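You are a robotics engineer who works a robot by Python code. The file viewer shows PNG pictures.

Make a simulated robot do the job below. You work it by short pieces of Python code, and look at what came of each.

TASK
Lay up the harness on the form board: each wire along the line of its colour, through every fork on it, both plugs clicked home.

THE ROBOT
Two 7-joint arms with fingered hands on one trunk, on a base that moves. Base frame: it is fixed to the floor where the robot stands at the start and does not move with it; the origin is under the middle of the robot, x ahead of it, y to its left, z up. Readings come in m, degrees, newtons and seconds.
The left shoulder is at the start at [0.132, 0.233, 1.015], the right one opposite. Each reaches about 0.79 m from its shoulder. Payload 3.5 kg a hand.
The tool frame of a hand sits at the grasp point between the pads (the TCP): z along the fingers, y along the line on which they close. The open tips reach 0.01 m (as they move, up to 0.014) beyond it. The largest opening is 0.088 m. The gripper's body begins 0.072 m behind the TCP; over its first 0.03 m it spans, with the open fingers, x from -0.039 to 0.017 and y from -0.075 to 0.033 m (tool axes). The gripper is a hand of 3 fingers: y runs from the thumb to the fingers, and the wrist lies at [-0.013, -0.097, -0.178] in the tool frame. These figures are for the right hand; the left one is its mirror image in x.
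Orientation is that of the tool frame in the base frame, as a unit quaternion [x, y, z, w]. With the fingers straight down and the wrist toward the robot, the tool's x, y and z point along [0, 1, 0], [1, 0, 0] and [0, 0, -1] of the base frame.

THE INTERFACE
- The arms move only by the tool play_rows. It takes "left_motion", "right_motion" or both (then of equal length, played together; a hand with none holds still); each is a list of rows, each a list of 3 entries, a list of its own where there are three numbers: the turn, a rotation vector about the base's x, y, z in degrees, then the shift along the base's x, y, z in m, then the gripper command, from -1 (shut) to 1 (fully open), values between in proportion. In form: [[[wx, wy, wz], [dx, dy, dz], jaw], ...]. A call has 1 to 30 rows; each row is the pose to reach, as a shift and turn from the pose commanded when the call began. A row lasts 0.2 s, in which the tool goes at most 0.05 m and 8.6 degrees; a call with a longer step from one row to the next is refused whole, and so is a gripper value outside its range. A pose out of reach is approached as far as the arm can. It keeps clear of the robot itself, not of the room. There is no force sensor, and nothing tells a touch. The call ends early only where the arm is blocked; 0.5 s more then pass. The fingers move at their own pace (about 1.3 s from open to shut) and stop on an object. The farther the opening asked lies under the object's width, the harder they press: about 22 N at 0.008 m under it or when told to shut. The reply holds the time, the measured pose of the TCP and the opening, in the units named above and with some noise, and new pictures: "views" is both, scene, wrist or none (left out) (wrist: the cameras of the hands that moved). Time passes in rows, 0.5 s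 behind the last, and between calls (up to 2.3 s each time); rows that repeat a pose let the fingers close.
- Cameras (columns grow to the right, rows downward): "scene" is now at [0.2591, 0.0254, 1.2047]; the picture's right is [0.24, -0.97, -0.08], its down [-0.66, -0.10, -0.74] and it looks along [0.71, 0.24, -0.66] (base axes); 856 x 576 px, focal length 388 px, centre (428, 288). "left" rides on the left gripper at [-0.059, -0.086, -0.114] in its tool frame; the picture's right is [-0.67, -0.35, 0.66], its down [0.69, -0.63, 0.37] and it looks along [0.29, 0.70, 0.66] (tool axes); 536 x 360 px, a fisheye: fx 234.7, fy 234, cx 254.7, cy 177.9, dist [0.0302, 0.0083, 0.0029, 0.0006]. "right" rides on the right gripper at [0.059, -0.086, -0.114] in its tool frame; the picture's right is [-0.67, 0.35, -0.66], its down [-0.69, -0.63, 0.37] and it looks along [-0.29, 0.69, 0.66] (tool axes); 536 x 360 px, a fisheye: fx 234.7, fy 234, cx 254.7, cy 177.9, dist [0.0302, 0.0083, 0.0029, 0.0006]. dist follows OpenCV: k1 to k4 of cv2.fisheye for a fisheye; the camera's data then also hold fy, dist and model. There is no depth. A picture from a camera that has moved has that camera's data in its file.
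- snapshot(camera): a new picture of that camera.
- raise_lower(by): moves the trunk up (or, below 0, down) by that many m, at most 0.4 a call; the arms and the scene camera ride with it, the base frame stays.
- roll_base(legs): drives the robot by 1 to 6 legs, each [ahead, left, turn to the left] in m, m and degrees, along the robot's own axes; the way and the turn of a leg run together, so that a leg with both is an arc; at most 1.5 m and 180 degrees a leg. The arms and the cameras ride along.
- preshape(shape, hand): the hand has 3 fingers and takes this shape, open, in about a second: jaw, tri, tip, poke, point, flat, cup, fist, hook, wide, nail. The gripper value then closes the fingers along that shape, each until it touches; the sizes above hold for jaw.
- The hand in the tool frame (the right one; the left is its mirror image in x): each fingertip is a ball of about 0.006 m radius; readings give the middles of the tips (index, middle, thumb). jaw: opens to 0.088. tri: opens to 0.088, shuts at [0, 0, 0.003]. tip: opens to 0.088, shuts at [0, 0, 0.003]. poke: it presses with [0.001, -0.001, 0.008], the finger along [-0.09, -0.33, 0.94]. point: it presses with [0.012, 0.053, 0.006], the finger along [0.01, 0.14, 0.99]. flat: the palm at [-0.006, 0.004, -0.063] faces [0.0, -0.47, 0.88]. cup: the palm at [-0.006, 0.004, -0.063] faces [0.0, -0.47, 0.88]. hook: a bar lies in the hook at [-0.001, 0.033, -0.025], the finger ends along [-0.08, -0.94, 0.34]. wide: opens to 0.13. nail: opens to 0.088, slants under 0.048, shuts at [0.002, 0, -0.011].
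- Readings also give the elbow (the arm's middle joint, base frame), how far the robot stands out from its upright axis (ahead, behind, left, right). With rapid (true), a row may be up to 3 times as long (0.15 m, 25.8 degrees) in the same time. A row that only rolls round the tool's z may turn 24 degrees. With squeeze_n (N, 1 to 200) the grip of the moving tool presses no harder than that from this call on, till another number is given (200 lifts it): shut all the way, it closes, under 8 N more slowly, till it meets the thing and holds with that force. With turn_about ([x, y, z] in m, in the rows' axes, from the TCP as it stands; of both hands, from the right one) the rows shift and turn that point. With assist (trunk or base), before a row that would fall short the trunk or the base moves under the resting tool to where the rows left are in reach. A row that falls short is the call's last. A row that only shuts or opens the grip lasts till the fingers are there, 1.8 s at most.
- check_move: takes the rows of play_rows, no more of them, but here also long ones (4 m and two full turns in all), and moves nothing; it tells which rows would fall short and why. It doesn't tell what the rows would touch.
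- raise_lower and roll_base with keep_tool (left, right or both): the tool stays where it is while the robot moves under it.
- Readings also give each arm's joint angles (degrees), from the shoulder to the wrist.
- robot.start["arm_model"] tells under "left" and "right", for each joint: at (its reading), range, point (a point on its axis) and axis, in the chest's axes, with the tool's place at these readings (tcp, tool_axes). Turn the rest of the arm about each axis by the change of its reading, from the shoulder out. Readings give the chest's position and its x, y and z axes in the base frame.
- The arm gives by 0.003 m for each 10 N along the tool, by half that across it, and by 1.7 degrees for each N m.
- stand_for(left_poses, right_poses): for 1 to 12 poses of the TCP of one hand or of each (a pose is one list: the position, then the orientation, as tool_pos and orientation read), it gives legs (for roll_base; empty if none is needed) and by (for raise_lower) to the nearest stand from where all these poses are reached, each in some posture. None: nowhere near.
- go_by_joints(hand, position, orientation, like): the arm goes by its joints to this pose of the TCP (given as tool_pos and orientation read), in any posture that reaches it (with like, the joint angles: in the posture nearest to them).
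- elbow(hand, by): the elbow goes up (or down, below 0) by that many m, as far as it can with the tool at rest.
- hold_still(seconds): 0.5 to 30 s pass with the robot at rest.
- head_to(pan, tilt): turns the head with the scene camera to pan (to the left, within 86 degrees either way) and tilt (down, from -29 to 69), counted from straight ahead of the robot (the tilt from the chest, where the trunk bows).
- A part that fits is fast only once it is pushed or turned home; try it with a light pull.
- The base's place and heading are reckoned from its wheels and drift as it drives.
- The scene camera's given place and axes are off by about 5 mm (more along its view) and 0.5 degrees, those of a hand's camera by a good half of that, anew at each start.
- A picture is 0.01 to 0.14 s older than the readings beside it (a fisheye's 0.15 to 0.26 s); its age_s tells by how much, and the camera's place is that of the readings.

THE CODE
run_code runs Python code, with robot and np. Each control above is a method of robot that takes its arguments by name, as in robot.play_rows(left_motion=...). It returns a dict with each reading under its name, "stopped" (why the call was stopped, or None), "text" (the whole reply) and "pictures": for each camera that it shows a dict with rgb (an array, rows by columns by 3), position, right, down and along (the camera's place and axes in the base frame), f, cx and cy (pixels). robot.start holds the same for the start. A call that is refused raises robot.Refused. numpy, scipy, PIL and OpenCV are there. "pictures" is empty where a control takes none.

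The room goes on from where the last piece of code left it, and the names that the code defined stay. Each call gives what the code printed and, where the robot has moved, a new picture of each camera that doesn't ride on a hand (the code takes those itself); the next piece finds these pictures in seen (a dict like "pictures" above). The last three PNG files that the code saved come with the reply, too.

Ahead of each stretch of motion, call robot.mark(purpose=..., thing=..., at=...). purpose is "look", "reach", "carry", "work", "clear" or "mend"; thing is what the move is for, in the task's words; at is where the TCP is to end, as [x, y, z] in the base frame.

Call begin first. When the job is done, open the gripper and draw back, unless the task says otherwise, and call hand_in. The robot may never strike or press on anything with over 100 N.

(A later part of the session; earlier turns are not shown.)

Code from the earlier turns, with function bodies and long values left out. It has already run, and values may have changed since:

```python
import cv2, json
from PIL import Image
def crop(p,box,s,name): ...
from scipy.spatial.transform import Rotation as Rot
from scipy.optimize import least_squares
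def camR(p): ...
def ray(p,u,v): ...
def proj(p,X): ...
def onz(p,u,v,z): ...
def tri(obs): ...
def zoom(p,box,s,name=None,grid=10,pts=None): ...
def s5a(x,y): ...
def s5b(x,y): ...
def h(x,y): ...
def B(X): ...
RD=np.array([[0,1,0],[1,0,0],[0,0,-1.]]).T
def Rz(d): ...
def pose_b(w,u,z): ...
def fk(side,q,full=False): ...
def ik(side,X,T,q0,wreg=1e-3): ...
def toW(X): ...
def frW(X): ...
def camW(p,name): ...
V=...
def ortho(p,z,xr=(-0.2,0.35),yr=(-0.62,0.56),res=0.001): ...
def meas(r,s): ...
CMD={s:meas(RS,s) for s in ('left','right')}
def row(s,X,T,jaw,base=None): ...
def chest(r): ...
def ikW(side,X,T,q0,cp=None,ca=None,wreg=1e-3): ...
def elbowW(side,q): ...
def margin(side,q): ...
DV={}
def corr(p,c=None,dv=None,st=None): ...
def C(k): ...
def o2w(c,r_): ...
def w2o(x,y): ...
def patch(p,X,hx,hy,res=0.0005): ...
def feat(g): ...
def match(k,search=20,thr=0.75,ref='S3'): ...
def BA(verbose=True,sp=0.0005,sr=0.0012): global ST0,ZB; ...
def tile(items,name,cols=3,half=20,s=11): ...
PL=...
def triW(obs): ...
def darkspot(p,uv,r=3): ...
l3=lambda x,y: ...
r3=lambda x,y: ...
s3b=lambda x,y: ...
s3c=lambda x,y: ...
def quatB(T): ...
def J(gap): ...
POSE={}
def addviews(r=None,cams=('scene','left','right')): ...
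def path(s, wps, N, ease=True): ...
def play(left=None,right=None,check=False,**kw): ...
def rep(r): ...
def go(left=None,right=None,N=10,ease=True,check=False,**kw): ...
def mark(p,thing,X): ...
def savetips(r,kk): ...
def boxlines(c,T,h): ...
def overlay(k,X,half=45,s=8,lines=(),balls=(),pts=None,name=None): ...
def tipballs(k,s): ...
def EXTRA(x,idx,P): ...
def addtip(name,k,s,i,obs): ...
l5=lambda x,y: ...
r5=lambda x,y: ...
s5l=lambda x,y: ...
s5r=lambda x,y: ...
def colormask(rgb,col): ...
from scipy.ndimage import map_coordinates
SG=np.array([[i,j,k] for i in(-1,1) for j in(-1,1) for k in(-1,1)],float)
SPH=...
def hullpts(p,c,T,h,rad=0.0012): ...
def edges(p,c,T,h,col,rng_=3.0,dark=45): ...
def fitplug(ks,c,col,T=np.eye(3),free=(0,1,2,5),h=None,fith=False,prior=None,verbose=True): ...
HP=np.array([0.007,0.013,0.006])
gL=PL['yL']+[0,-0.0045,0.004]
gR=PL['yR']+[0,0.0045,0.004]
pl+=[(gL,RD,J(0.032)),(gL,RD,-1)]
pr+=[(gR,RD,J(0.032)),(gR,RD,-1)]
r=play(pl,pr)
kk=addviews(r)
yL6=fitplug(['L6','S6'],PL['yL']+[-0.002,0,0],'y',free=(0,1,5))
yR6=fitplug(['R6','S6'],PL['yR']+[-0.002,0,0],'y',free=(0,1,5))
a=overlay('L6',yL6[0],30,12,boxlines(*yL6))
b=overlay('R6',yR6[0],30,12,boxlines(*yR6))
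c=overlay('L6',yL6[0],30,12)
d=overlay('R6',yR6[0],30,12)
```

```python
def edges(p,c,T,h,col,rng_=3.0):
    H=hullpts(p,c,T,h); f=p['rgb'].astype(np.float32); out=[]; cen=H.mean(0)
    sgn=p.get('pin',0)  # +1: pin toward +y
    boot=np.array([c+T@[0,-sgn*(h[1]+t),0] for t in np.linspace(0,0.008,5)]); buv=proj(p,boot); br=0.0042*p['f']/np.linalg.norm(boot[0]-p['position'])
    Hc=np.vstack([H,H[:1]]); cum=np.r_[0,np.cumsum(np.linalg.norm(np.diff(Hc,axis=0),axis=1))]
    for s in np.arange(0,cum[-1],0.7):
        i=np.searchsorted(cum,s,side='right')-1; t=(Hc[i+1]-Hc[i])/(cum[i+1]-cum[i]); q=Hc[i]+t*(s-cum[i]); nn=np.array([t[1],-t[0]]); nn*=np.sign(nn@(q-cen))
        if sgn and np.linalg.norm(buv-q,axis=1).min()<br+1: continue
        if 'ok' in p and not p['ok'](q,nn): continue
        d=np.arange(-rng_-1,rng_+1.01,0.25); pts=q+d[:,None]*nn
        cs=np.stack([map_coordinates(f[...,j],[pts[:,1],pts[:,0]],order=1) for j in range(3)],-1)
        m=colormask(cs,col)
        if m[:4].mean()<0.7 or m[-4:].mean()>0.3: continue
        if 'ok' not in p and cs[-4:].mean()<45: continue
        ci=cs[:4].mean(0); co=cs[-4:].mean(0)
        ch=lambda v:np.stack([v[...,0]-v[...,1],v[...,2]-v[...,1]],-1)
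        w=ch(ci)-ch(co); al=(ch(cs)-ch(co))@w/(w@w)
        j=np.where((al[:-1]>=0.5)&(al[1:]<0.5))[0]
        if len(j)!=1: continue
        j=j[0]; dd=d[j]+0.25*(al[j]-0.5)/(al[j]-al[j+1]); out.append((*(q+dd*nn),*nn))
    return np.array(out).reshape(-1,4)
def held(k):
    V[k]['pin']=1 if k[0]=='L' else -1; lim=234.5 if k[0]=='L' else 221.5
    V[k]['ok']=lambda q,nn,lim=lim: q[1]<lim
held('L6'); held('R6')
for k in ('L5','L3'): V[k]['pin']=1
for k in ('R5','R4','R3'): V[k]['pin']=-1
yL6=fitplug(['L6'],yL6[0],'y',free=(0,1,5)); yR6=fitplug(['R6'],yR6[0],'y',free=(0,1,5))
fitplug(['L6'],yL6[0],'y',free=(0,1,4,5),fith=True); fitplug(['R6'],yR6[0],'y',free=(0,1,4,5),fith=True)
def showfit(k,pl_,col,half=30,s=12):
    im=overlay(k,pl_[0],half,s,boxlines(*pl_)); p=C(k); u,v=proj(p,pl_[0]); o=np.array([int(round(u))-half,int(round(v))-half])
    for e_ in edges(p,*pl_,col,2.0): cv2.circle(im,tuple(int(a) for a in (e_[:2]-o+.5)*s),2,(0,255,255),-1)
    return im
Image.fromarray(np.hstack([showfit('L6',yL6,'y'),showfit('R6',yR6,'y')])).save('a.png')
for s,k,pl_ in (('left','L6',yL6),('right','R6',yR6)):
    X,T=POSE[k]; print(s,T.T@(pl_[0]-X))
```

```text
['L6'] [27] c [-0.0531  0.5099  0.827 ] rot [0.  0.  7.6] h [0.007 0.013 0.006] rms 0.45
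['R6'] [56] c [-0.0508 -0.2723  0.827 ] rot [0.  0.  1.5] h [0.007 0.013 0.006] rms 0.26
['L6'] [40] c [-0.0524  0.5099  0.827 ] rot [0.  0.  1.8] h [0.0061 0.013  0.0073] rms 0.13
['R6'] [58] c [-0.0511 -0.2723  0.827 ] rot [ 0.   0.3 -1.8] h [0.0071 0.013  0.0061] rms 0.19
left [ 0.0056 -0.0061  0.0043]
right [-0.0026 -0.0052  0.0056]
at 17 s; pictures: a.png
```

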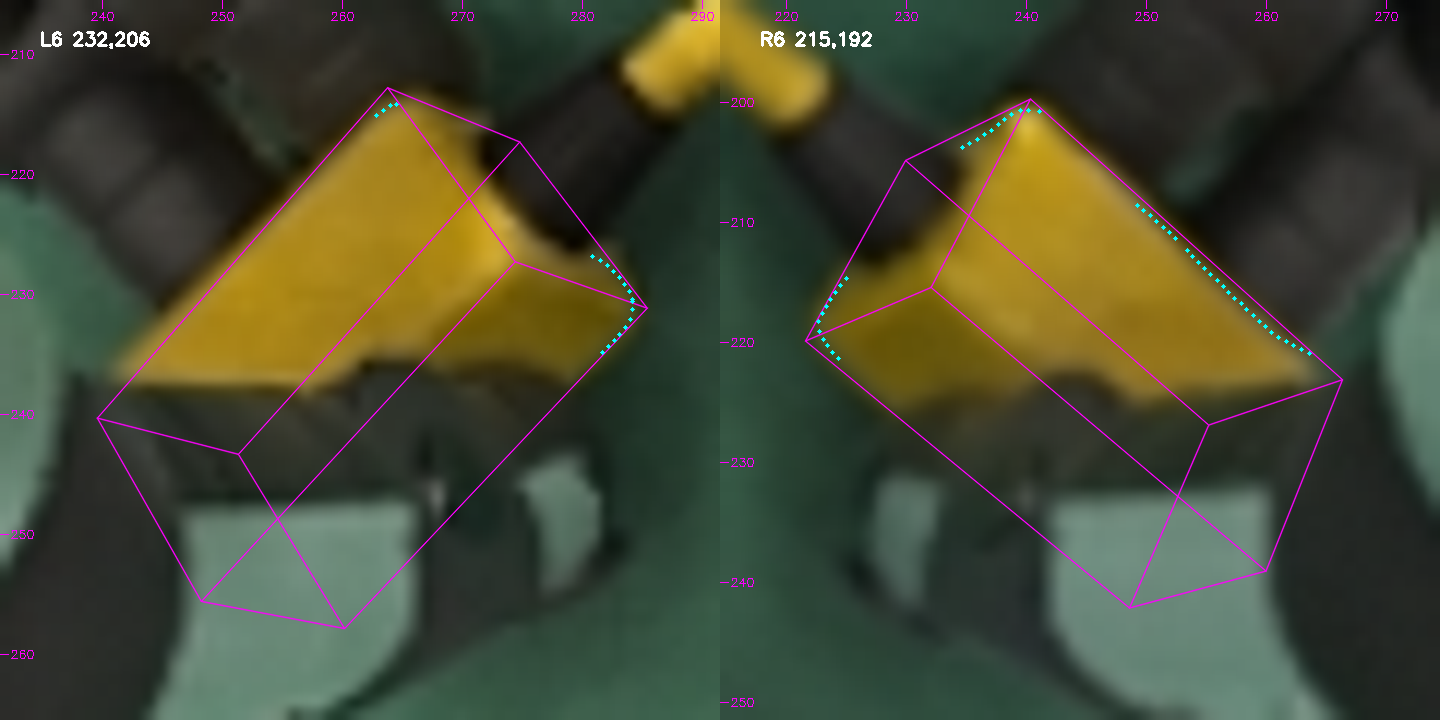

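```python
def chroma(v,col):
    R_,G_,B_=v[...,0],v[...,1],v[...,2]
    return {'y':np.minimum(R_,1.3*G_)-B_,'r':R_-np.maximum(G_,B_),'b':B_-np.maximum(R_,G_)}[col]
RAD=[0.0015]
def hullpts(p,c,T,h,rad=None):
    rad=RAD[0] if rad is None else rad
    P=(SG[:,None,:]*((h-rad)+rad*SPH[None])).reshape(-1,3)@T.T+c
    uv=proj(p,P); return uv[cv2.convexHull(uv.astype(np.float32),returnPoints=False)[:,0]]
def edges(p,c,T,h,col,rng_=3.0):
    H=hullpts(p,c,T,h); f=p['rgb'].astype(np.float32); out=[]; cen=H.mean(0)
    sgn=p.get('pin',0)
    boot=np.array([c+T@[0,-sgn*(h[1]+t),0] for t in np.linspace(0,0.008,5)]); buv=proj(p,boot); br=0.0042*p['f']/np.linalg.norm(boot[0]-p['position'])
    Hc=np.vstack([H,H[:1]]); cum=np.r_[0,np.cumsum(np.linalg.norm(np.diff(Hc,axis=0),axis=1))]
    for s in np.arange(0,cum[-1],0.7):
        i=np.searchsorted(cum,s,side='right')-1; t=(Hc[i+1]-Hc[i])/(cum[i+1]-cum[i]); q=Hc[i]+t*(s-cum[i]); nn=np.array([t[1],-t[0]]); nn*=np.sign(nn@(q-cen))
        if sgn and np.linalg.norm(buv-q,axis=1).min()<br+1: continue
        if 'ok' in p and not p['ok'](q,nn): continue
        d=np.arange(-rng_-1,rng_+1.01,0.25); pts=q+d[:,None]*nn
        cs=np.stack([map_coordinates(f[...,j],[pts[:,1],pts[:,0]],order=1) for j in range(3)],-1)
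        ci=cs[:4].mean(0); co=cs[-4:].mean(0)
        if colormask(ci,col)<0.6 or chroma(co,col)>0.4*chroma(ci,col): continue
        if 'ok' not in p and co.mean()<45: continue
        w=ci-co; al=(cs-co)@w/(w@w)
        j=np.where((al[:-1]>=0.5)&(al[1:]<0.5))[0]
        if len(j)!=1: continue
        j=j[0]; dd=d[j]+0.25*(al[j]-0.5)/(al[j]-al[j+1]); out.append((*(q+dd*nn),*nn))
    return np.array(out).reshape(-1,4)
for rad in (0.001,0.0015,0.002):
    RAD[0]=rad; print('rad',rad)
    fitplug(['L5','L3'],PL['yL'],'y',fith=True); fitplug(['R5','R4','R3','R0'],PL['yR'],'y',fith=True)
    fitplug(['L6'],[-0.0525,0.510,0.827],'y',free=(0,1,5),fith=True); fitplug(['R6'],[-0.051,-0.2725,0.827],'y',free=(0,1,5),fith=True)
RAD[0]=0.0015
yL6=fitplug(['L6'],[-0.0525,0.510,0.827],'y',free=(0,1,5)); yR6=fitplug(['R6'],[-0.051,-0.2725,0.827],'y',free=(0,1,5))
Image.fromarray(np.hstack([showfit('L6',yL6,'y'),showfit('R6',yR6,'y')])).save('a.png')
```

```text
rad 0.001
['L5', 'L3'] [107, 41] c [-0.0499  0.5101  0.8266] rot [0.  0.  1.6] h [0.0065 0.0128 0.0072] rms 0.46
['R5', 'R4', 'R3', 'R0'] [88, 78, 49, 56] c [-0.0465 -0.2733  0.8269] rot [ 0.   0.  -1.2] h [0.0065 0.0135 0.0063] rms 0.42
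['L6'] [69] c [-0.0525  0.5097  0.827 ] rot [0.  0.  3.8] h [0.0065 0.0131 0.0066] rms 0.12
['R6'] [66] c [-0.0511 -0.2724  0.827 ] rot [ 0.   0.  -2.6] h [0.0071 0.013  0.0061] rms 0.22
rad 0.0015
['L5', 'L3'] [107, 40] c [-0.0499  0.51    0.8268] rot [0.  0.  0.4] h [0.0066 0.0129 0.0075] rms 0.44
['R5', 'R4', 'R3', 'R0'] [89, 77, 49, 56] c [-0.0465 -0.2732  0.8269] rot [ 0.   0.  -0.6] h [0.0067 0.0136 0.0067] rms 0.38
['L6'] [68] c [-0.0525  0.5096  0.827 ] rot [0.  0.  2.8] h [0.0066 0.0131 0.0069] rms 0.1
['R6'] [66] c [-0.051  -0.2722  0.827 ] rot [ 0.   0.  -1.5] h [0.0072 0.0131 0.0064] rms 0.21
rad 0.002
['L5', 'L3'] [106, 40] c [-0.0499  0.51    0.8267] rot [0.  0.  0.1] h [0.0067 0.013  0.0077] rms 0.45
['R5', 'R4', 'R3', 'R0'] [88, 78, 50, 57] c [-0.0466 -0.273   0.8273] rot [0.  0.  1.4] h [0.0068 0.0139 0.0069] rms 0.41
['L6'] [68] c [-0.0525  0.5095  0.827 ] rot [0.  0.  3.1] h [0.007  0.0131 0.0071] rms 0.1
['R6'] [64] c [-0.051  -0.2721  0.827 ] rot [ 0.   0.  -0.7] h [0.0073 0.0131 0.0066] rms 0.21
['L6'] [67] c [-0.0531  0.5097  0.827 ] rot [ 0.   0.  13.6] h [0.007 0.013 0.006] rms 0.77
['R6'] [64] c [-0.0513 -0.2722  0.827 ] rot [ 0.   0.  -8.5] h [0.007 0.013 0.006] rms 0.59
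at 17 s; pictures: a.png
```

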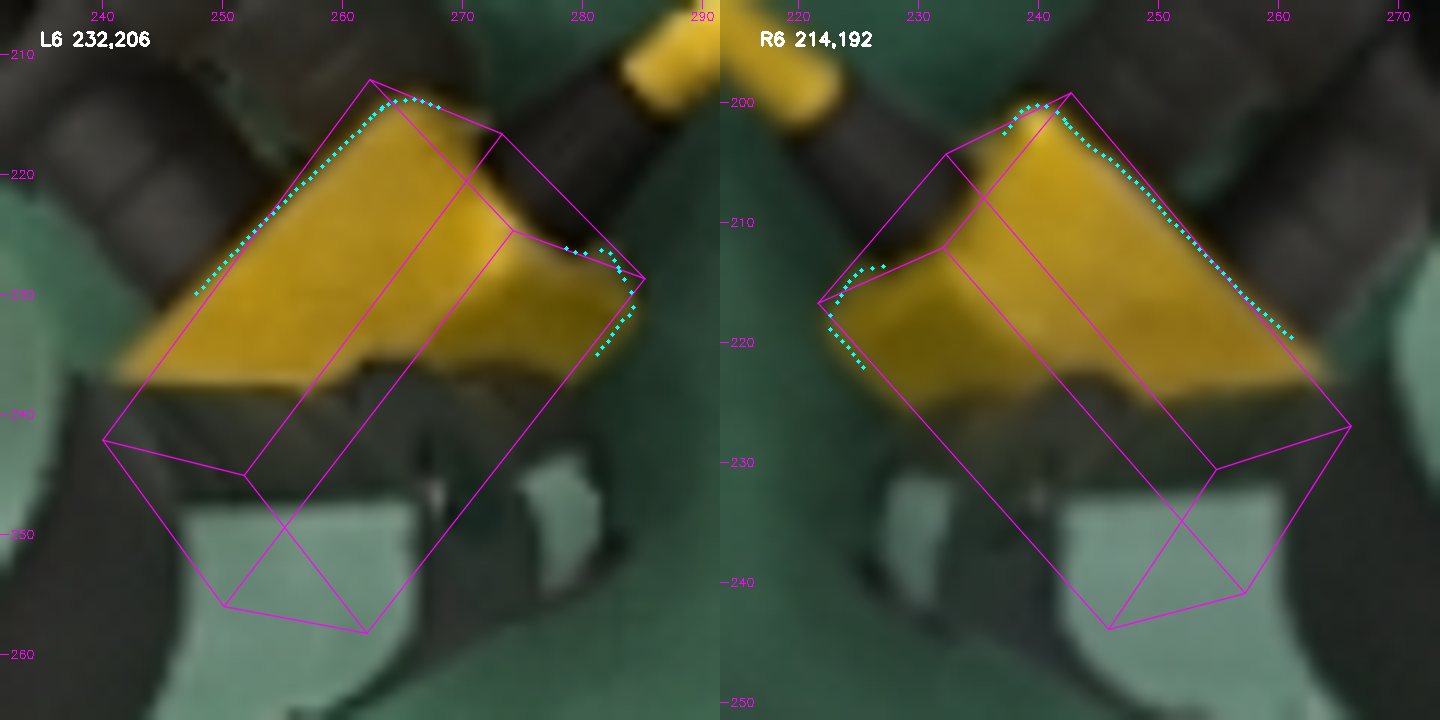

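```python
def sdist(H,Q):
    a=H; b=np.roll(H,-1,0); t=b-a; L=np.linalg.norm(t,axis=1); k=L>1e-6; a=a[k]; t=t[k]/L[k,None]; nn=np.c_[t[:,1],-t[:,0]]
    nn*=np.sign(((a-H.mean(0))*nn).sum(1))[:,None]
    return (Q@nn.T-(a*nn).sum(1)).max(1)
def fitplug(ks,c,col,T=np.eye(3),free=(0,1,2,5),h=None,fith=False,prior=None,verbose=True):
    h=HP.copy() if h is None else h; c=np.array(c,float); ps=[C(k) for k in ks]; x=np.zeros(9); fr=list(free)+([6,7,8] if fith else [])
    pri=np.array(prior if prior is not None else [.004]*3+[.1]*3+[.002]*3); sc=np.array([.001]*3+[.05]*3+[.001]*3)
    def un(x): return c+x[:3],Rot.from_rotvec(x[3:6]).as_matrix()@T,h+x[6:]
    for rg in (4.0,2.5,2.0):
        E=[edges(p,*un(x),col,rg) for p in ps]
        def f(y):
            z=x.copy(); z[fr]=(y-1)*sc[fr]; o=[sdist(hullpts(p,*un(z)),e_[:,:2])/0.3 for p,e_ in zip(ps,E) if len(e_)]
            return np.concatenate(o+[z[fr]/pri[fr]])
        s=least_squares(f,x[fr]/sc[fr]+1,loss='soft_l1',diff_step=1e-3); x[fr]=(s.x-1)*sc[fr]
    cc,TT,hh=un(x)
    if verbose: print(ks,[len(e_) for e_ in E],'c',cc,'rot',np.round(np.degrees(Rot.from_matrix(TT).as_rotvec()),1),'h',hh,'rms',round(float(np.sqrt(np.mean(s.fun**2))*0.3),2))
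    return cc,TT,hh
HP=np.array([0.007,0.013,0.007])
for rad in (0.0015,0.002):
    RAD[0]=rad; print('rad',rad)
    fitplug(['L5','L3'],PL['yL'],'y',fith=True); fitplug(['R5','R4','R3','R0'],PL['yR'],'y',fith=True)
    fitplug(['L5'],PL['yL'],'y',free=(0,1,5)); fitplug(['R5'],PL['yR'],'y',free=(0,1,5))
    yL6=fitplug(['L6'],[-0.0525,0.510,0.827],'y',free=(0,1,4,5)); yR6=fitplug(['R6'],[-0.051,-0.2725,0.827],'y',free=(0,1,4,5))
Image.fromarray(np.hstack([showfit('L6',yL6,'y'),showfit('R6',yR6,'y')])).save('a.png')
```

```text
rad 0.0015
['L5', 'L3'] [106, 41] c [-0.0499  0.5103  0.8267] rot [0.  0.  0.3] h [0.0067 0.0132 0.0074] rms 0.34
['R5', 'R4', 'R3', 'R0'] [89, 78, 51, 57] c [-0.0467 -0.2731  0.8272] rot [0.  0.  0.6] h [0.0069 0.0136 0.0068] rms 0.35
['L5'] [106] c [-0.05    0.5101  0.827 ] rot [0.  0.  0.3] h [0.007 0.013 0.007] rms 0.4
['R5'] [89] c [-0.0467 -0.2727  0.827 ] rot [0.  0.  0.5] h [0.007 0.013 0.007] rms 0.35
['L6'] [68] c [-0.0525  0.5096  0.827 ] rot [ 0.  -5.9  2.3] h [0.007 0.013 0.007] rms 0.15
['R6'] [65] c [-0.0513 -0.2722  0.827 ] rot [ 0.   8.1 -1.1] h [0.007 0.013 0.007] rms 0.25
rad 0.002
['L5', 'L3'] [106, 41] c [-0.0499  0.5103  0.8267] rot [0.  0.  0.3] h [0.0067 0.0133 0.0077] rms 0.36
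['R5', 'R4', 'R3', 'R0'] [89, 78, 49, 56] c [-0.0467 -0.2732  0.8272] rot [0.  0.  0.5] h [0.007  0.0138 0.007 ] rms 0.34
['L5'] [105] c [-0.05   0.51   0.827] rot [0.  0.  0.3] h [0.007 0.013 0.007] rms 0.45
['R5'] [87] c [-0.0467 -0.2725  0.827 ] rot [ 0.  0. -0.] h [0.007 0.013 0.007] rms 0.36
['L6'] [68] c [-0.0524  0.5094  0.827 ] rot [ 0.  -1.5  2.2] h [0.007 0.013 0.007] rms 0.08
['R6'] [65] c [-0.051 -0.272  0.827] rot [ 0.   5.2 -0.8] h [0.007 0.013 0.007] rms 0.19
at 17 s; pictures: a.png
```

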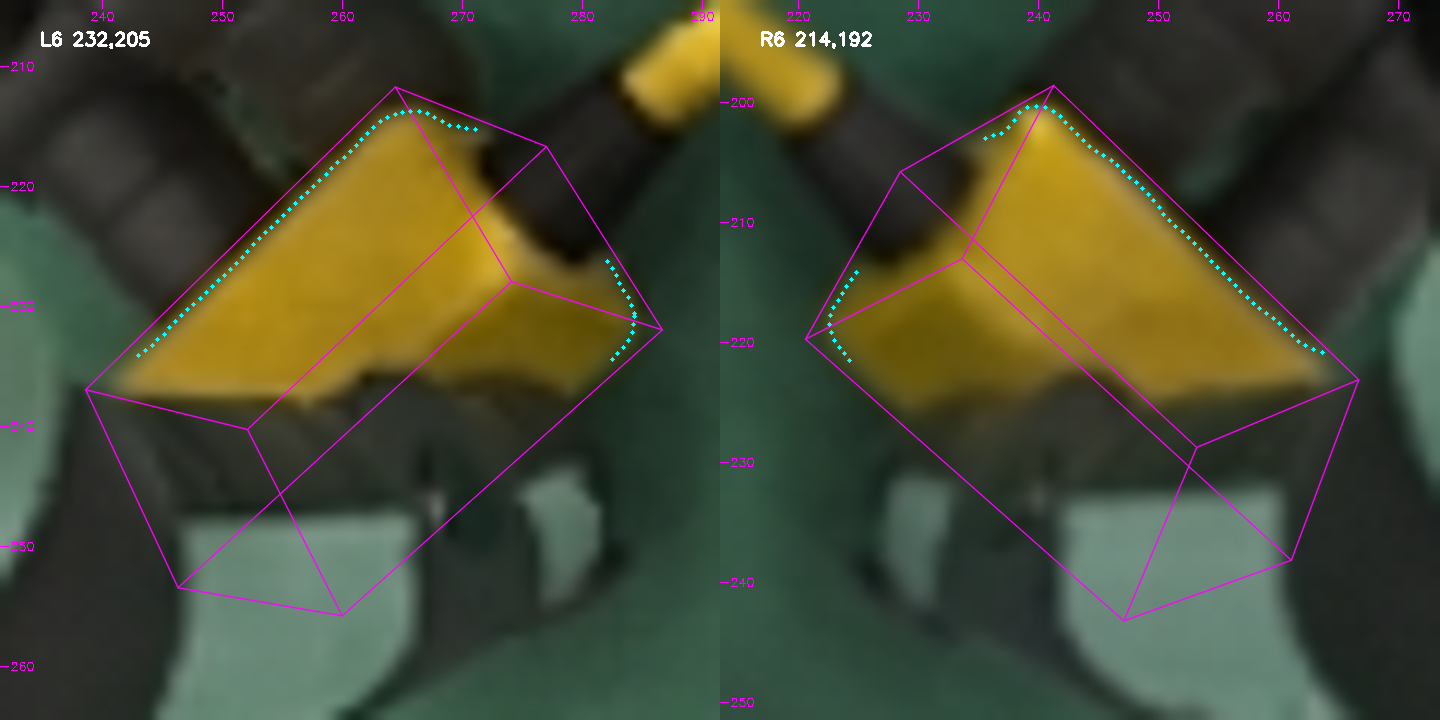

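```python
GRIP={}
def setgrip(s,k,pl_):
    X,T=POSE[k]; GRIP[s]=(T.T@(pl_[0]-X),T.T@pl_[1]); print(s,GRIP[s][0])
setgrip('left','L6',yL6); setgrip('right','R6',yR6)
Lw=[([-0.048,0.498,0.90],RD,-1),([0.0,0.46,1.0],RD,-1),([0.17,0.385,1.02],RD,-1)]
Rw=[([-0.045,-0.272,0.90],RD,-1),([0.0,-0.305,1.0],RD,-1),([0.17,-0.378,1.02],RD,-1)]
tt=[0.09,0.2,0.39]; Lw=[w+(t,) for w,t in zip(Lw,tt)]; Rw=[w+(t,) for w,t in zip(Rw,tt)]
if go(Lw,Rw,N=16,check=True):
    mark('carry','yellow wire',Lw[-1][0]); r=go(Lw,Rw,N=16)
    kk=addviews(r); savetips(r,kk); print(kk)
    crop(V[kk[1]],(0,0,536,360),2.5,'a.png'); crop(V[kk[2]],(0,0,536,360),2.5,'b.png')
```

```text
left [ 0.0051 -0.0054  0.0043]
right [-0.0023 -0.0053  0.0056]
['every row is in reach']
t 20.9 stopped: None chest [-0.4902  0.0006  1.1546]
  left [0.1724 0.3818 1.0196] err mm [ 2.4 -3.2 -0.4] deg [ 0.19  0.14 -0.04] gap 0.0064 q [83, 67, -65, 64, 100, -68, 37]
  right [ 0.1705 -0.3777  1.0215] err mm [0.5 0.3 1.5] deg [ 0.05  0.32 -0.11] gap 0.0076 q [75, 62, -47, 64, 92, -78, 39]
['S7', 'L7', 'R7']
at 21 s; pictures: scene, a.png, b.png
```

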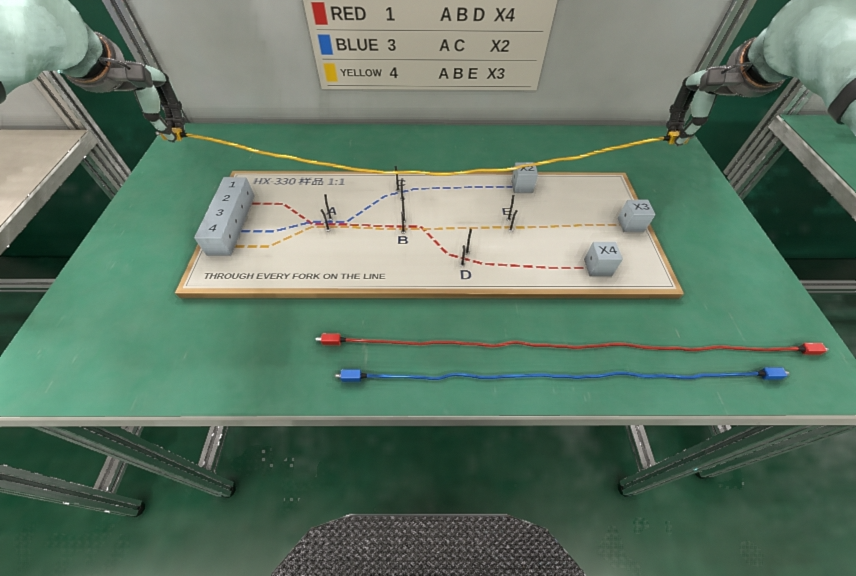

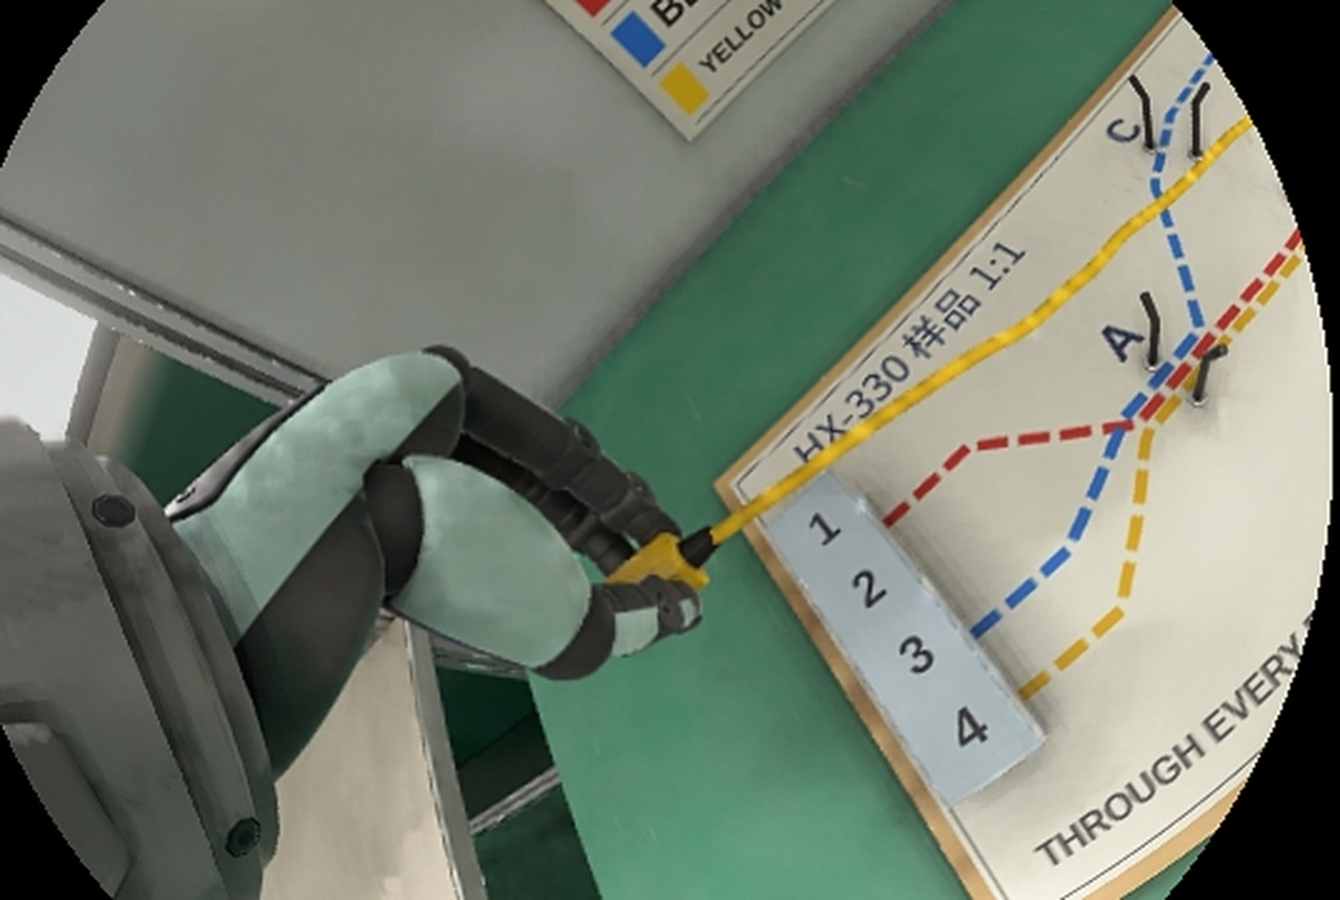

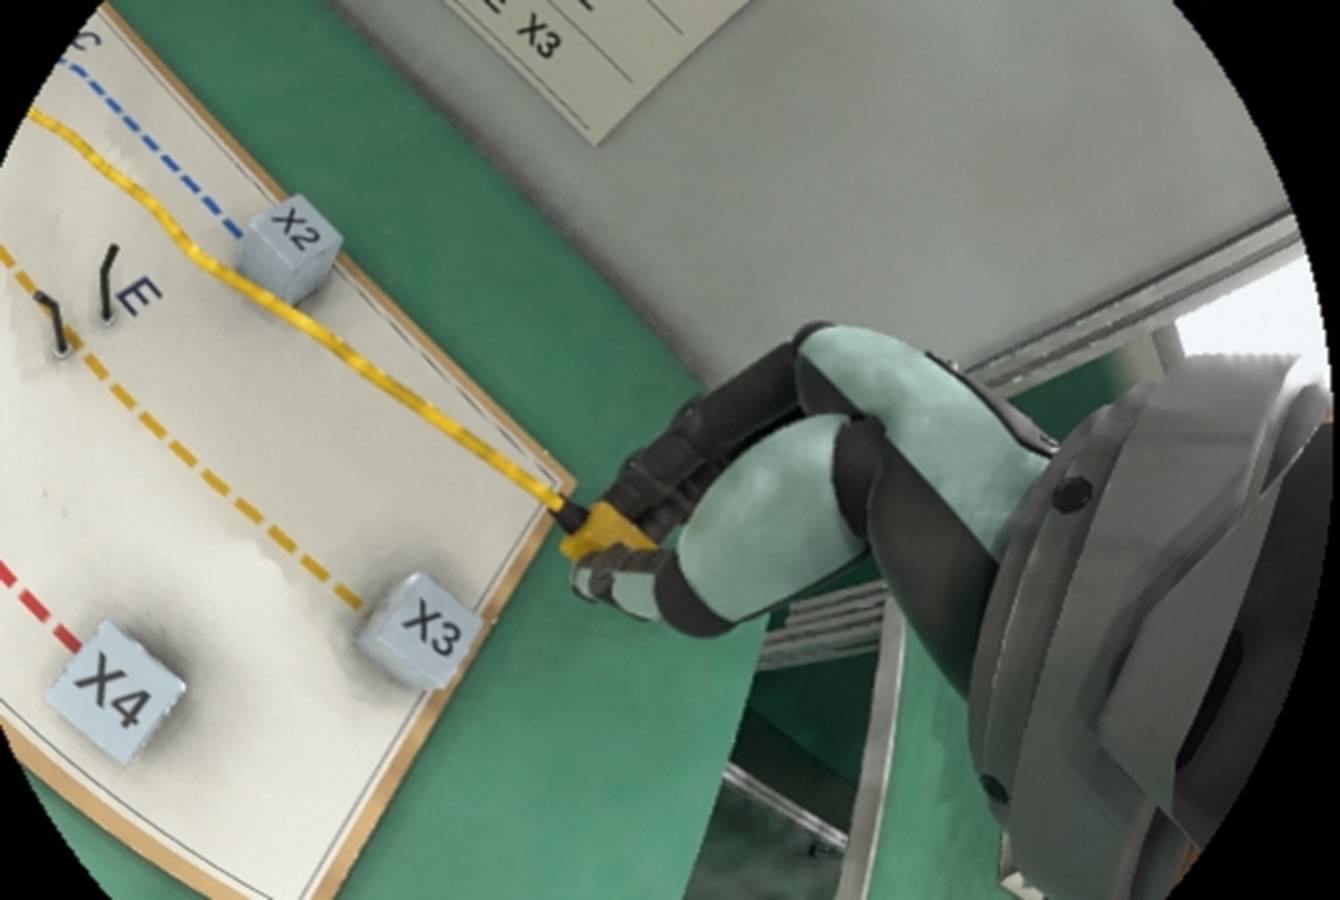

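```python
print(r['left_fingertips'],r['right_fingertips'])
def plugW(s,k): X,T=POSE[k]; return X+T@GRIP[s][0],T@GRIP[s][1],HP
print({k:match(k,search=10,thr=0.7) for k in kk}); BA()
ims=[zoom(V[k],b,10) for k,b in (('L6',(225,195,297,267)),('R6',(208,182,280,254)),('L7',(225,195,297,267)),('R7',(208,182,280,254)))]
Image.fromarray(np.vstack([np.hstack(ims[:2]),np.hstack(ims[2:])])).save('a.png')
a=overlay('S7',plugW('left','L7')[0],24,15,boxlines(*plugW('left','L7'))); b=overlay('S7',plugW('right','R7')[0],24,15,boxlines(*plugW('right','R7')))
Image.fromarray(np.hstack([a,b])).save('b.png')
```

```text
[[-0.0057, 0.0079, 0.0039], [0.0091, 0.0091, 0.0025], [-0.0007, -0.0123, 0.002]] [[0.0036, 0.0061, 0.0029], [-0.0078, 0.0067, 0.0031], [0.0, -0.0142, 0.0026]]
{'S7': 28, 'L7': 10, 'R7': 3}
scene [ -2.9   2.2 -11. ] [ 0.28  0.34 -0.31] sd [0.9 0.7 0.8]
left [ 2.6 -2.2  1.6] [-0.11  0.14 -0.09] sd [0.6 0.7 1.1]
right [ 0.4  3.6 -5.5] [-0.18 -0.03  0.13] sd [0.7 0.6 1.1]
st [ 0.0001 -0.0029 -0.0043] ZB 0.8352 0.0009
L0 15 rms 0.08 max 0.2 X2 [-0.   0.1 -0.2] [0.03 0.04 0.01]
L3 27 rms 0.08 max 0.3 X2 [0.1 0.3 0.5] [-0.   -0.06 -0.  ]
L5 5 rms 0.13 max 0.3 tL5m [-0.3  0.  -0.1] [ 0.01  0.02 -0.01]
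L6 2 rms 0.16 max 0.2 b26 [ 0.2 -0.3  0.4] [-0.02 -0.03 -0.01]
L7 10 rms 0.12 max 0.4 b10 [ 0.1 -0.2 -0.6] [-0.01  0.02  0.02]
R0 9 rms 0.13 max 0.3 b20 [-0.2 -0.2  0.1] [-0.01 -0.   -0.02]
R3 27 rms 0.06 max 0.2 X4 [-0.2  0.1  0.1] [0.02 0.02 0.02]
R4 11 rms 0.07 max 0.1 b25 [ 0.1 -0.2  0.2] [-0.01 -0.03 -0.06]
R5 7 rms 0.17 max 0.4 tR5i [-0.1  0.6  0.2] [ 0.04 -0.01  0.06]
R6 3 rms 0.15 max 0.3 b21 [-0.  -0.4 -0.5] [-0.03  0.03 -0.02]
R7 3 rms 0.19 max 0.3 b23 [ 0.2  0.1 -0.1] [-0.01 -0.    0.02]
S0 32 rms 0.09 max 0.3 b27 [0.2 0.1 0. ] [0.   0.01 0.02]
S1 31 rms 0.06 max 0.2 b12 [ 0.   0.3 -0. ] [ 0.03 -0.    0.01]
S2 34 rms 0.06 max 0.2 b25 [-0.   0.1  0. ] [ 0.03 -0.01 -0.01]
S3 36 rms 0.06 max 0.2 b26 [-0.2 -0.1  0. ] [-0.01 -0.   -0.  ]
S5 32 rms 0.1 max 0.4 tL5i [-0.  -0.1 -0. ] [-0.02  0.   -0.  ]
S6 28 rms 0.06 max 0.1 b26 [-0.2 -0.2  0.1] [-0.02  0.01  0.  ]
S7 28 rms 0.07 max 0.2 b13 [ 0.  -0.1 -0. ] [-0.02  0.    0.  ]
at 21 s; pictures: a.png, b.png
```

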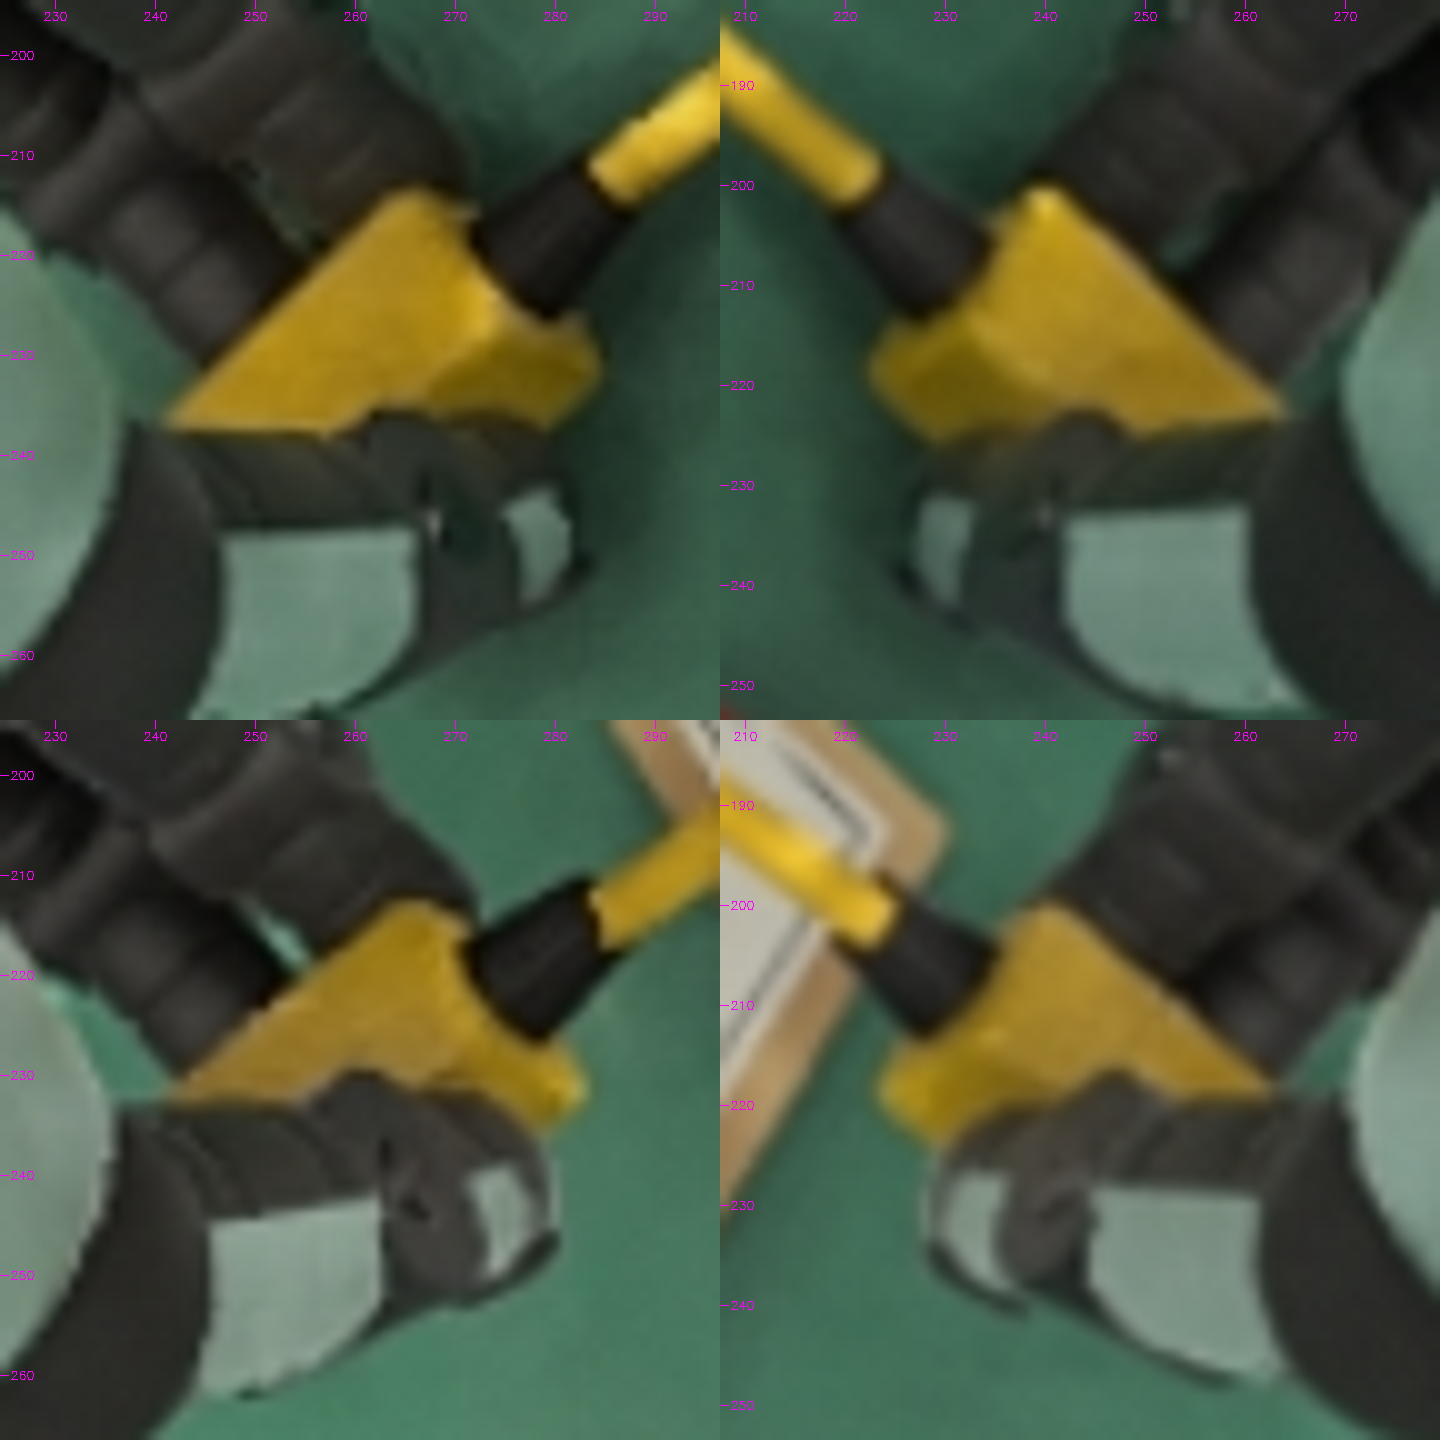

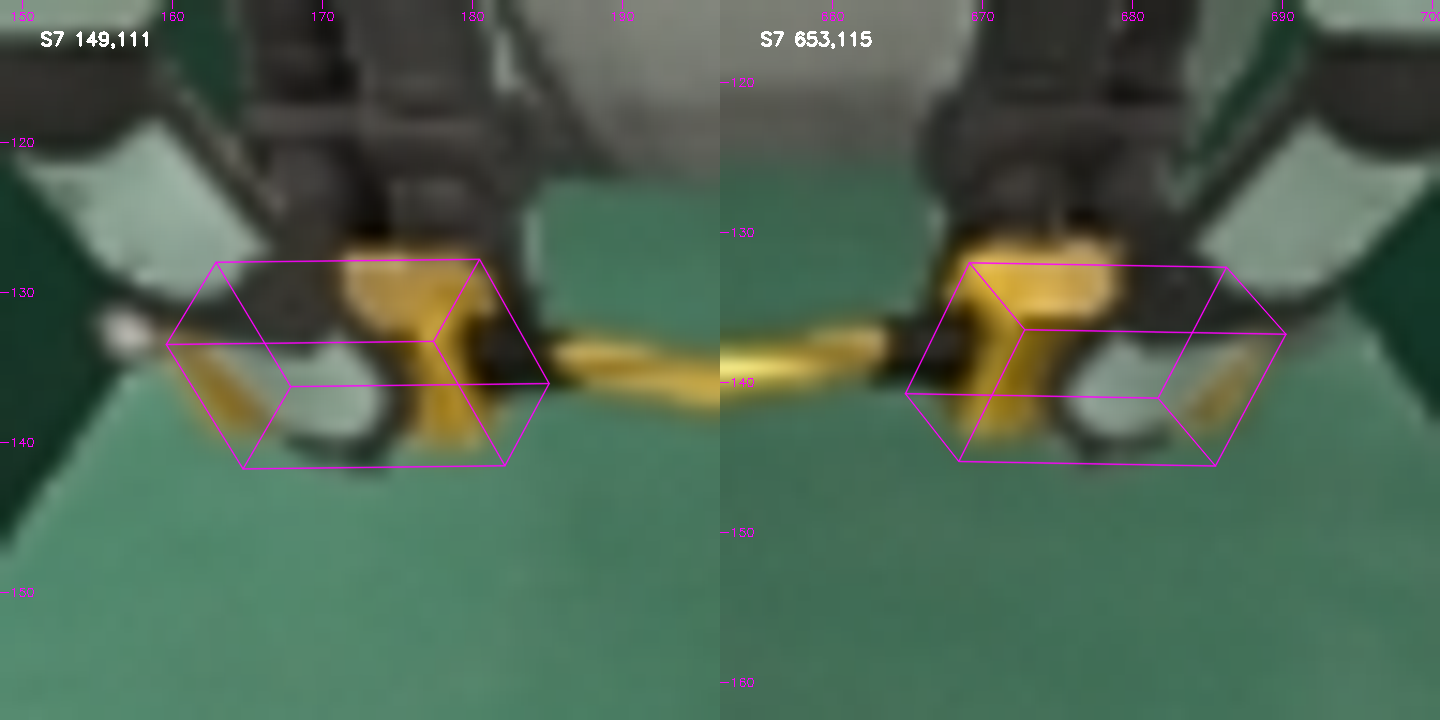

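```python
def held(k,lim=None):
    V[k]['pin']=1 if k[0]=='L' else -1; lim=lim or (230 if k[0]=='L' else 216.5)
    V[k]['ok']=lambda q,nn,lim=lim: q[1]<lim or (q[1]<lim+4 and abs(q[0]-255)>22 and nn[1]>0)
held('L7'); held('R7')
def fitheld(s,kh,ksn,col,pts=(),verbose=True,prior=(0.0015,0.1)):
    # pts: (view, (u,v), distance along the axis toward the pin, sigma px, sigma along axis m)
    c,T,h=plugW(s,kh); sg=1 if s=='left' else -1; ps=[C(kh)]
    if ksn:
        p=C(ksn); p['pin']=sg; p['ok']=lambda q,nn: abs(nn[1])>0.8; ps.append(p)
    sc=np.array([.001]*3+[.05]*3+[.001]*len(pts)); pri=np.array([prior[0]]*3+[prior[1]]*3+[a[4] for a in pts]); x=np.zeros(len(sc))
    un=lambda x:(c+x[:3],Rot.from_rotvec(x[3:6]).as_matrix()@T,h)
    pv=[C(a[0]) for a in pts]
    for rg in (4.0,2.5,2.0):
        E=[edges(p,*un(x),col,rg if i==0 else 1.5) for i,p in enumerate(ps)]
        def f(y):
            z=(y-1)*sc; cc,TT,_=un(z); o=[sdist(hullpts(p,cc,TT,h),e_[:,:2])/w for p,e_,w in zip(ps,E,(0.5,0.8)) if len(e_)]
            o+=[(proj(p,cc+TT@[0,sg*(a[2]+z[6+i]),0])-a[1])/a[3] for i,(p,a) in enumerate(zip(pv,pts))]
            return np.concatenate(o+[z/pri])
        s_=least_squares(f,x/sc+1,loss='soft_l1',diff_step=1e-3); x=(s_.x-1)*sc
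    cc,TT,_=un(x); X,Th=POSE[kh]
    sd=np.sqrt(np.diag(np.linalg.inv(s_.jac.T@s_.jac)))*sc
    if verbose: print(s,[len(e_) for e_ in E],'c-TCP mm',np.round((cc-X)*1000,1),'rot',np.round(np.degrees(Rot.from_matrix(TT).as_rotvec()),1),'tip-TCP',np.round((cc+TT@[0,sg*0.0225,0]-X)*1000,1),'sd',np.round(sd[:3]*1000,1),np.round(np.degrees(sd[3:6]),1),'along',np.round(x[6:]*1000,1),'rms',round(float(np.sqrt(np.mean(s_.fun**2))),2))
    return cc,TT,h
def axislines(pl_,s):
    sg=1 if s=='left' else -1; c,T,h=pl_; return boxlines(*pl_)+[(c+T@[0,sg*0.013,0],c+T@[0,sg*0.0225,0]),(c-T@[0,sg*0.013,0],c-T@[0,sg*0.021,0])]
fl=fitheld('left','L7','S7','y'); fr_=fitheld('right','R7','S7','y')
fl=fitheld('left','L7','S7','y',[('S7',(149+125/15-.5,111+334/15-.5),0.020,0.3,0.002),('S7',(149+555/15-.5,111+353/15-.5),-0.021,0.4,0.002),('L7',(225+595/10-.5,195+(915-720)/10-.5),-0.021,0.5,0.002)])
fr_=fitheld('right','R7','S7','y',[('S7',(653+(886-720)/15-.5,115+345/15-.5),-0.021,0.4,0.002),('R7',(208+(880-720)/10-.5,182+(917-720)/10-.5),-0.021,0.5,0.002)])
Image.fromarray(np.vstack([np.hstack([overlay('L7',fl[0],36,10,axislines(fl,'left')),overlay('R7',fr_[0],36,10,axislines(fr_,'right'))]),np.hstack([overlay('S7',fl[0],24,15,axislines(fl,'left')),overlay('S7',fr_[0],24,15,axislines(fr_,'right'))])])).save('a.png')
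```

```text
left [60, 20] c-TCP mm [-4.7  5.  -2.4] rot [ 8.  -4.9  1.3] tip-TCP [-5.3 27.3  0.7] sd [0.5 0.3 0.7] [3.1 2.7 2.1] along [] rms 0.4
right [53, 21] c-TCP mm [-3.5 -3.1 -3.5] rot [-2.8  1.9  1.2] tip-TCP [ -3.  -25.6  -2.5] sd [0.6 0.3 0.7] [3.4 4.  2.6] along [] rms 0.4
left [60, 20] c-TCP mm [-4.3  5.1 -2.9] rot [ 3.   0.4 -1.2] tip-TCP [-3.9 27.6 -1.8] sd [0.4 0.2 0.5] [2.1 3.1 1.7] along [2.8 1.4 0.1] rms 0.47
right [53, 22] c-TCP mm [-3.5 -3.2 -3.6] rot [-3.3  1.4  0.3] tip-TCP [ -3.3 -25.7  -2.3] sd [0.6 0.3 0.7] [2.8 3.9 2.2] along [-0.6  0.4] rms 0.42
at 21 s; pictures: a.png
```

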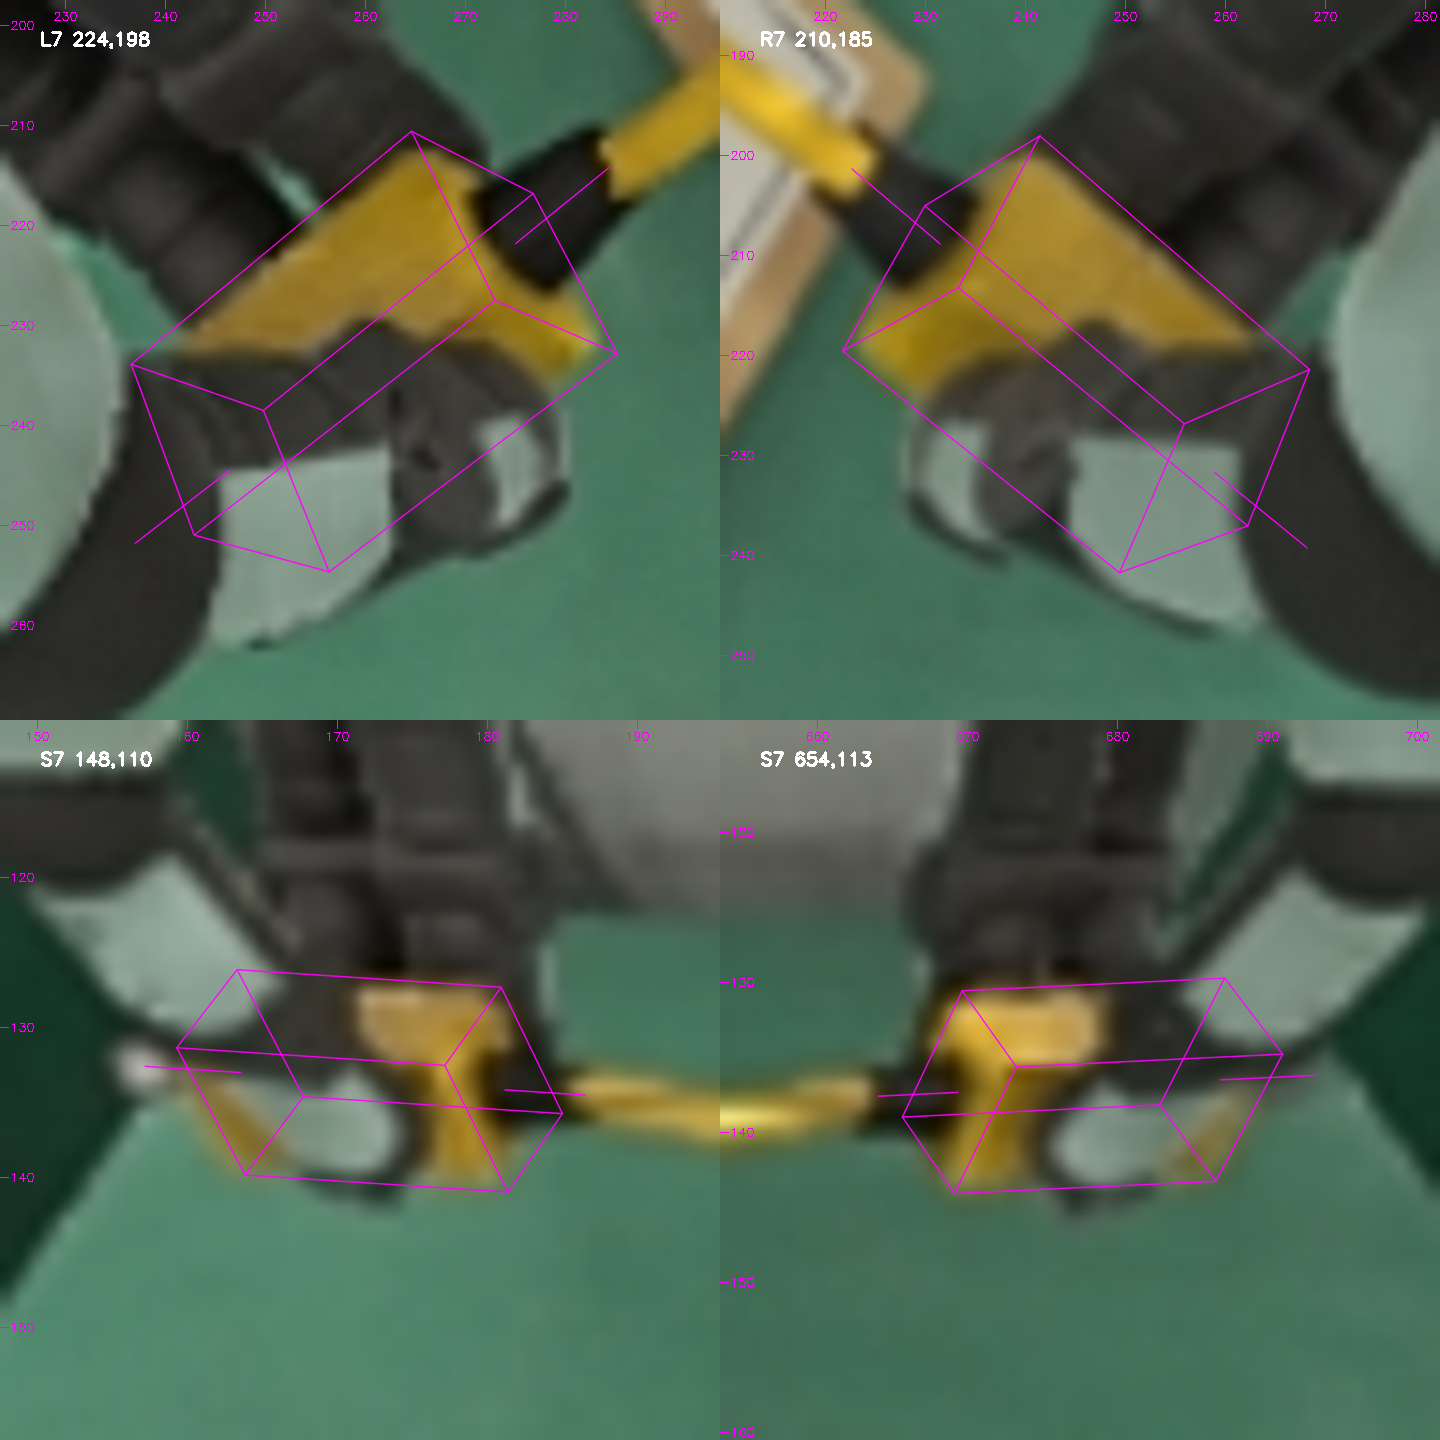

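```python
setgrip('left','L7',fl); setgrip('right','R7',fr_)
def sync(r,f=1.0):
    for s in ('left','right'):
        X,T=meas(r,s); CMD[s]=(CMD[s][0]+f*(X-CMD[s][0]),CMD[s][1])
sync(r,0.9)
Lw=[([0.166,0.375,0.95],RD,-1),([0.166,0.345,0.915],RD,-1)]; Rw=[([0.166,-0.376,0.95],RD,-1),([0.167,-0.358,0.915],RD,-1)]
mark('work','yellow wire into forks A, B, E',Lw[-1][0]); r=go(Lw,Rw,N=10)
kk=addviews(r); savetips(r,kk); print(kk)
crop(V[kk[1]],(0,0,536,360),2.5,'a.png'); crop(V[kk[2]],(0,0,536,360),2.5,'b.png'); zoom(V[kk[0]],(160,130,700,310),2.7,'c.png',grid=0)
```

```text
left [ 0.0051 -0.0043  0.003 ]
right [-0.0032 -0.0034  0.0036]
t 23.4 stopped: None chest [-0.4905  0.0002  1.1527]
  left [0.165  0.3468 0.9156] err mm [-1.   1.8  0.6] deg [ 0.16 -0.03 -0.04] gap 0.0064 q [75, 63, -70, 69, 87, -56, 44]
  right [ 0.1664 -0.3589  0.9121] err mm [-0.6 -0.9 -2.9] deg [ 0.03  0.16 -0.2 ] gap 0.0066 q [65, 58, -49, 66, 81, -65, 40]
['S8', 'L8', 'R8']
at 23 s; pictures: scene, a.png, b.png, c.png
```

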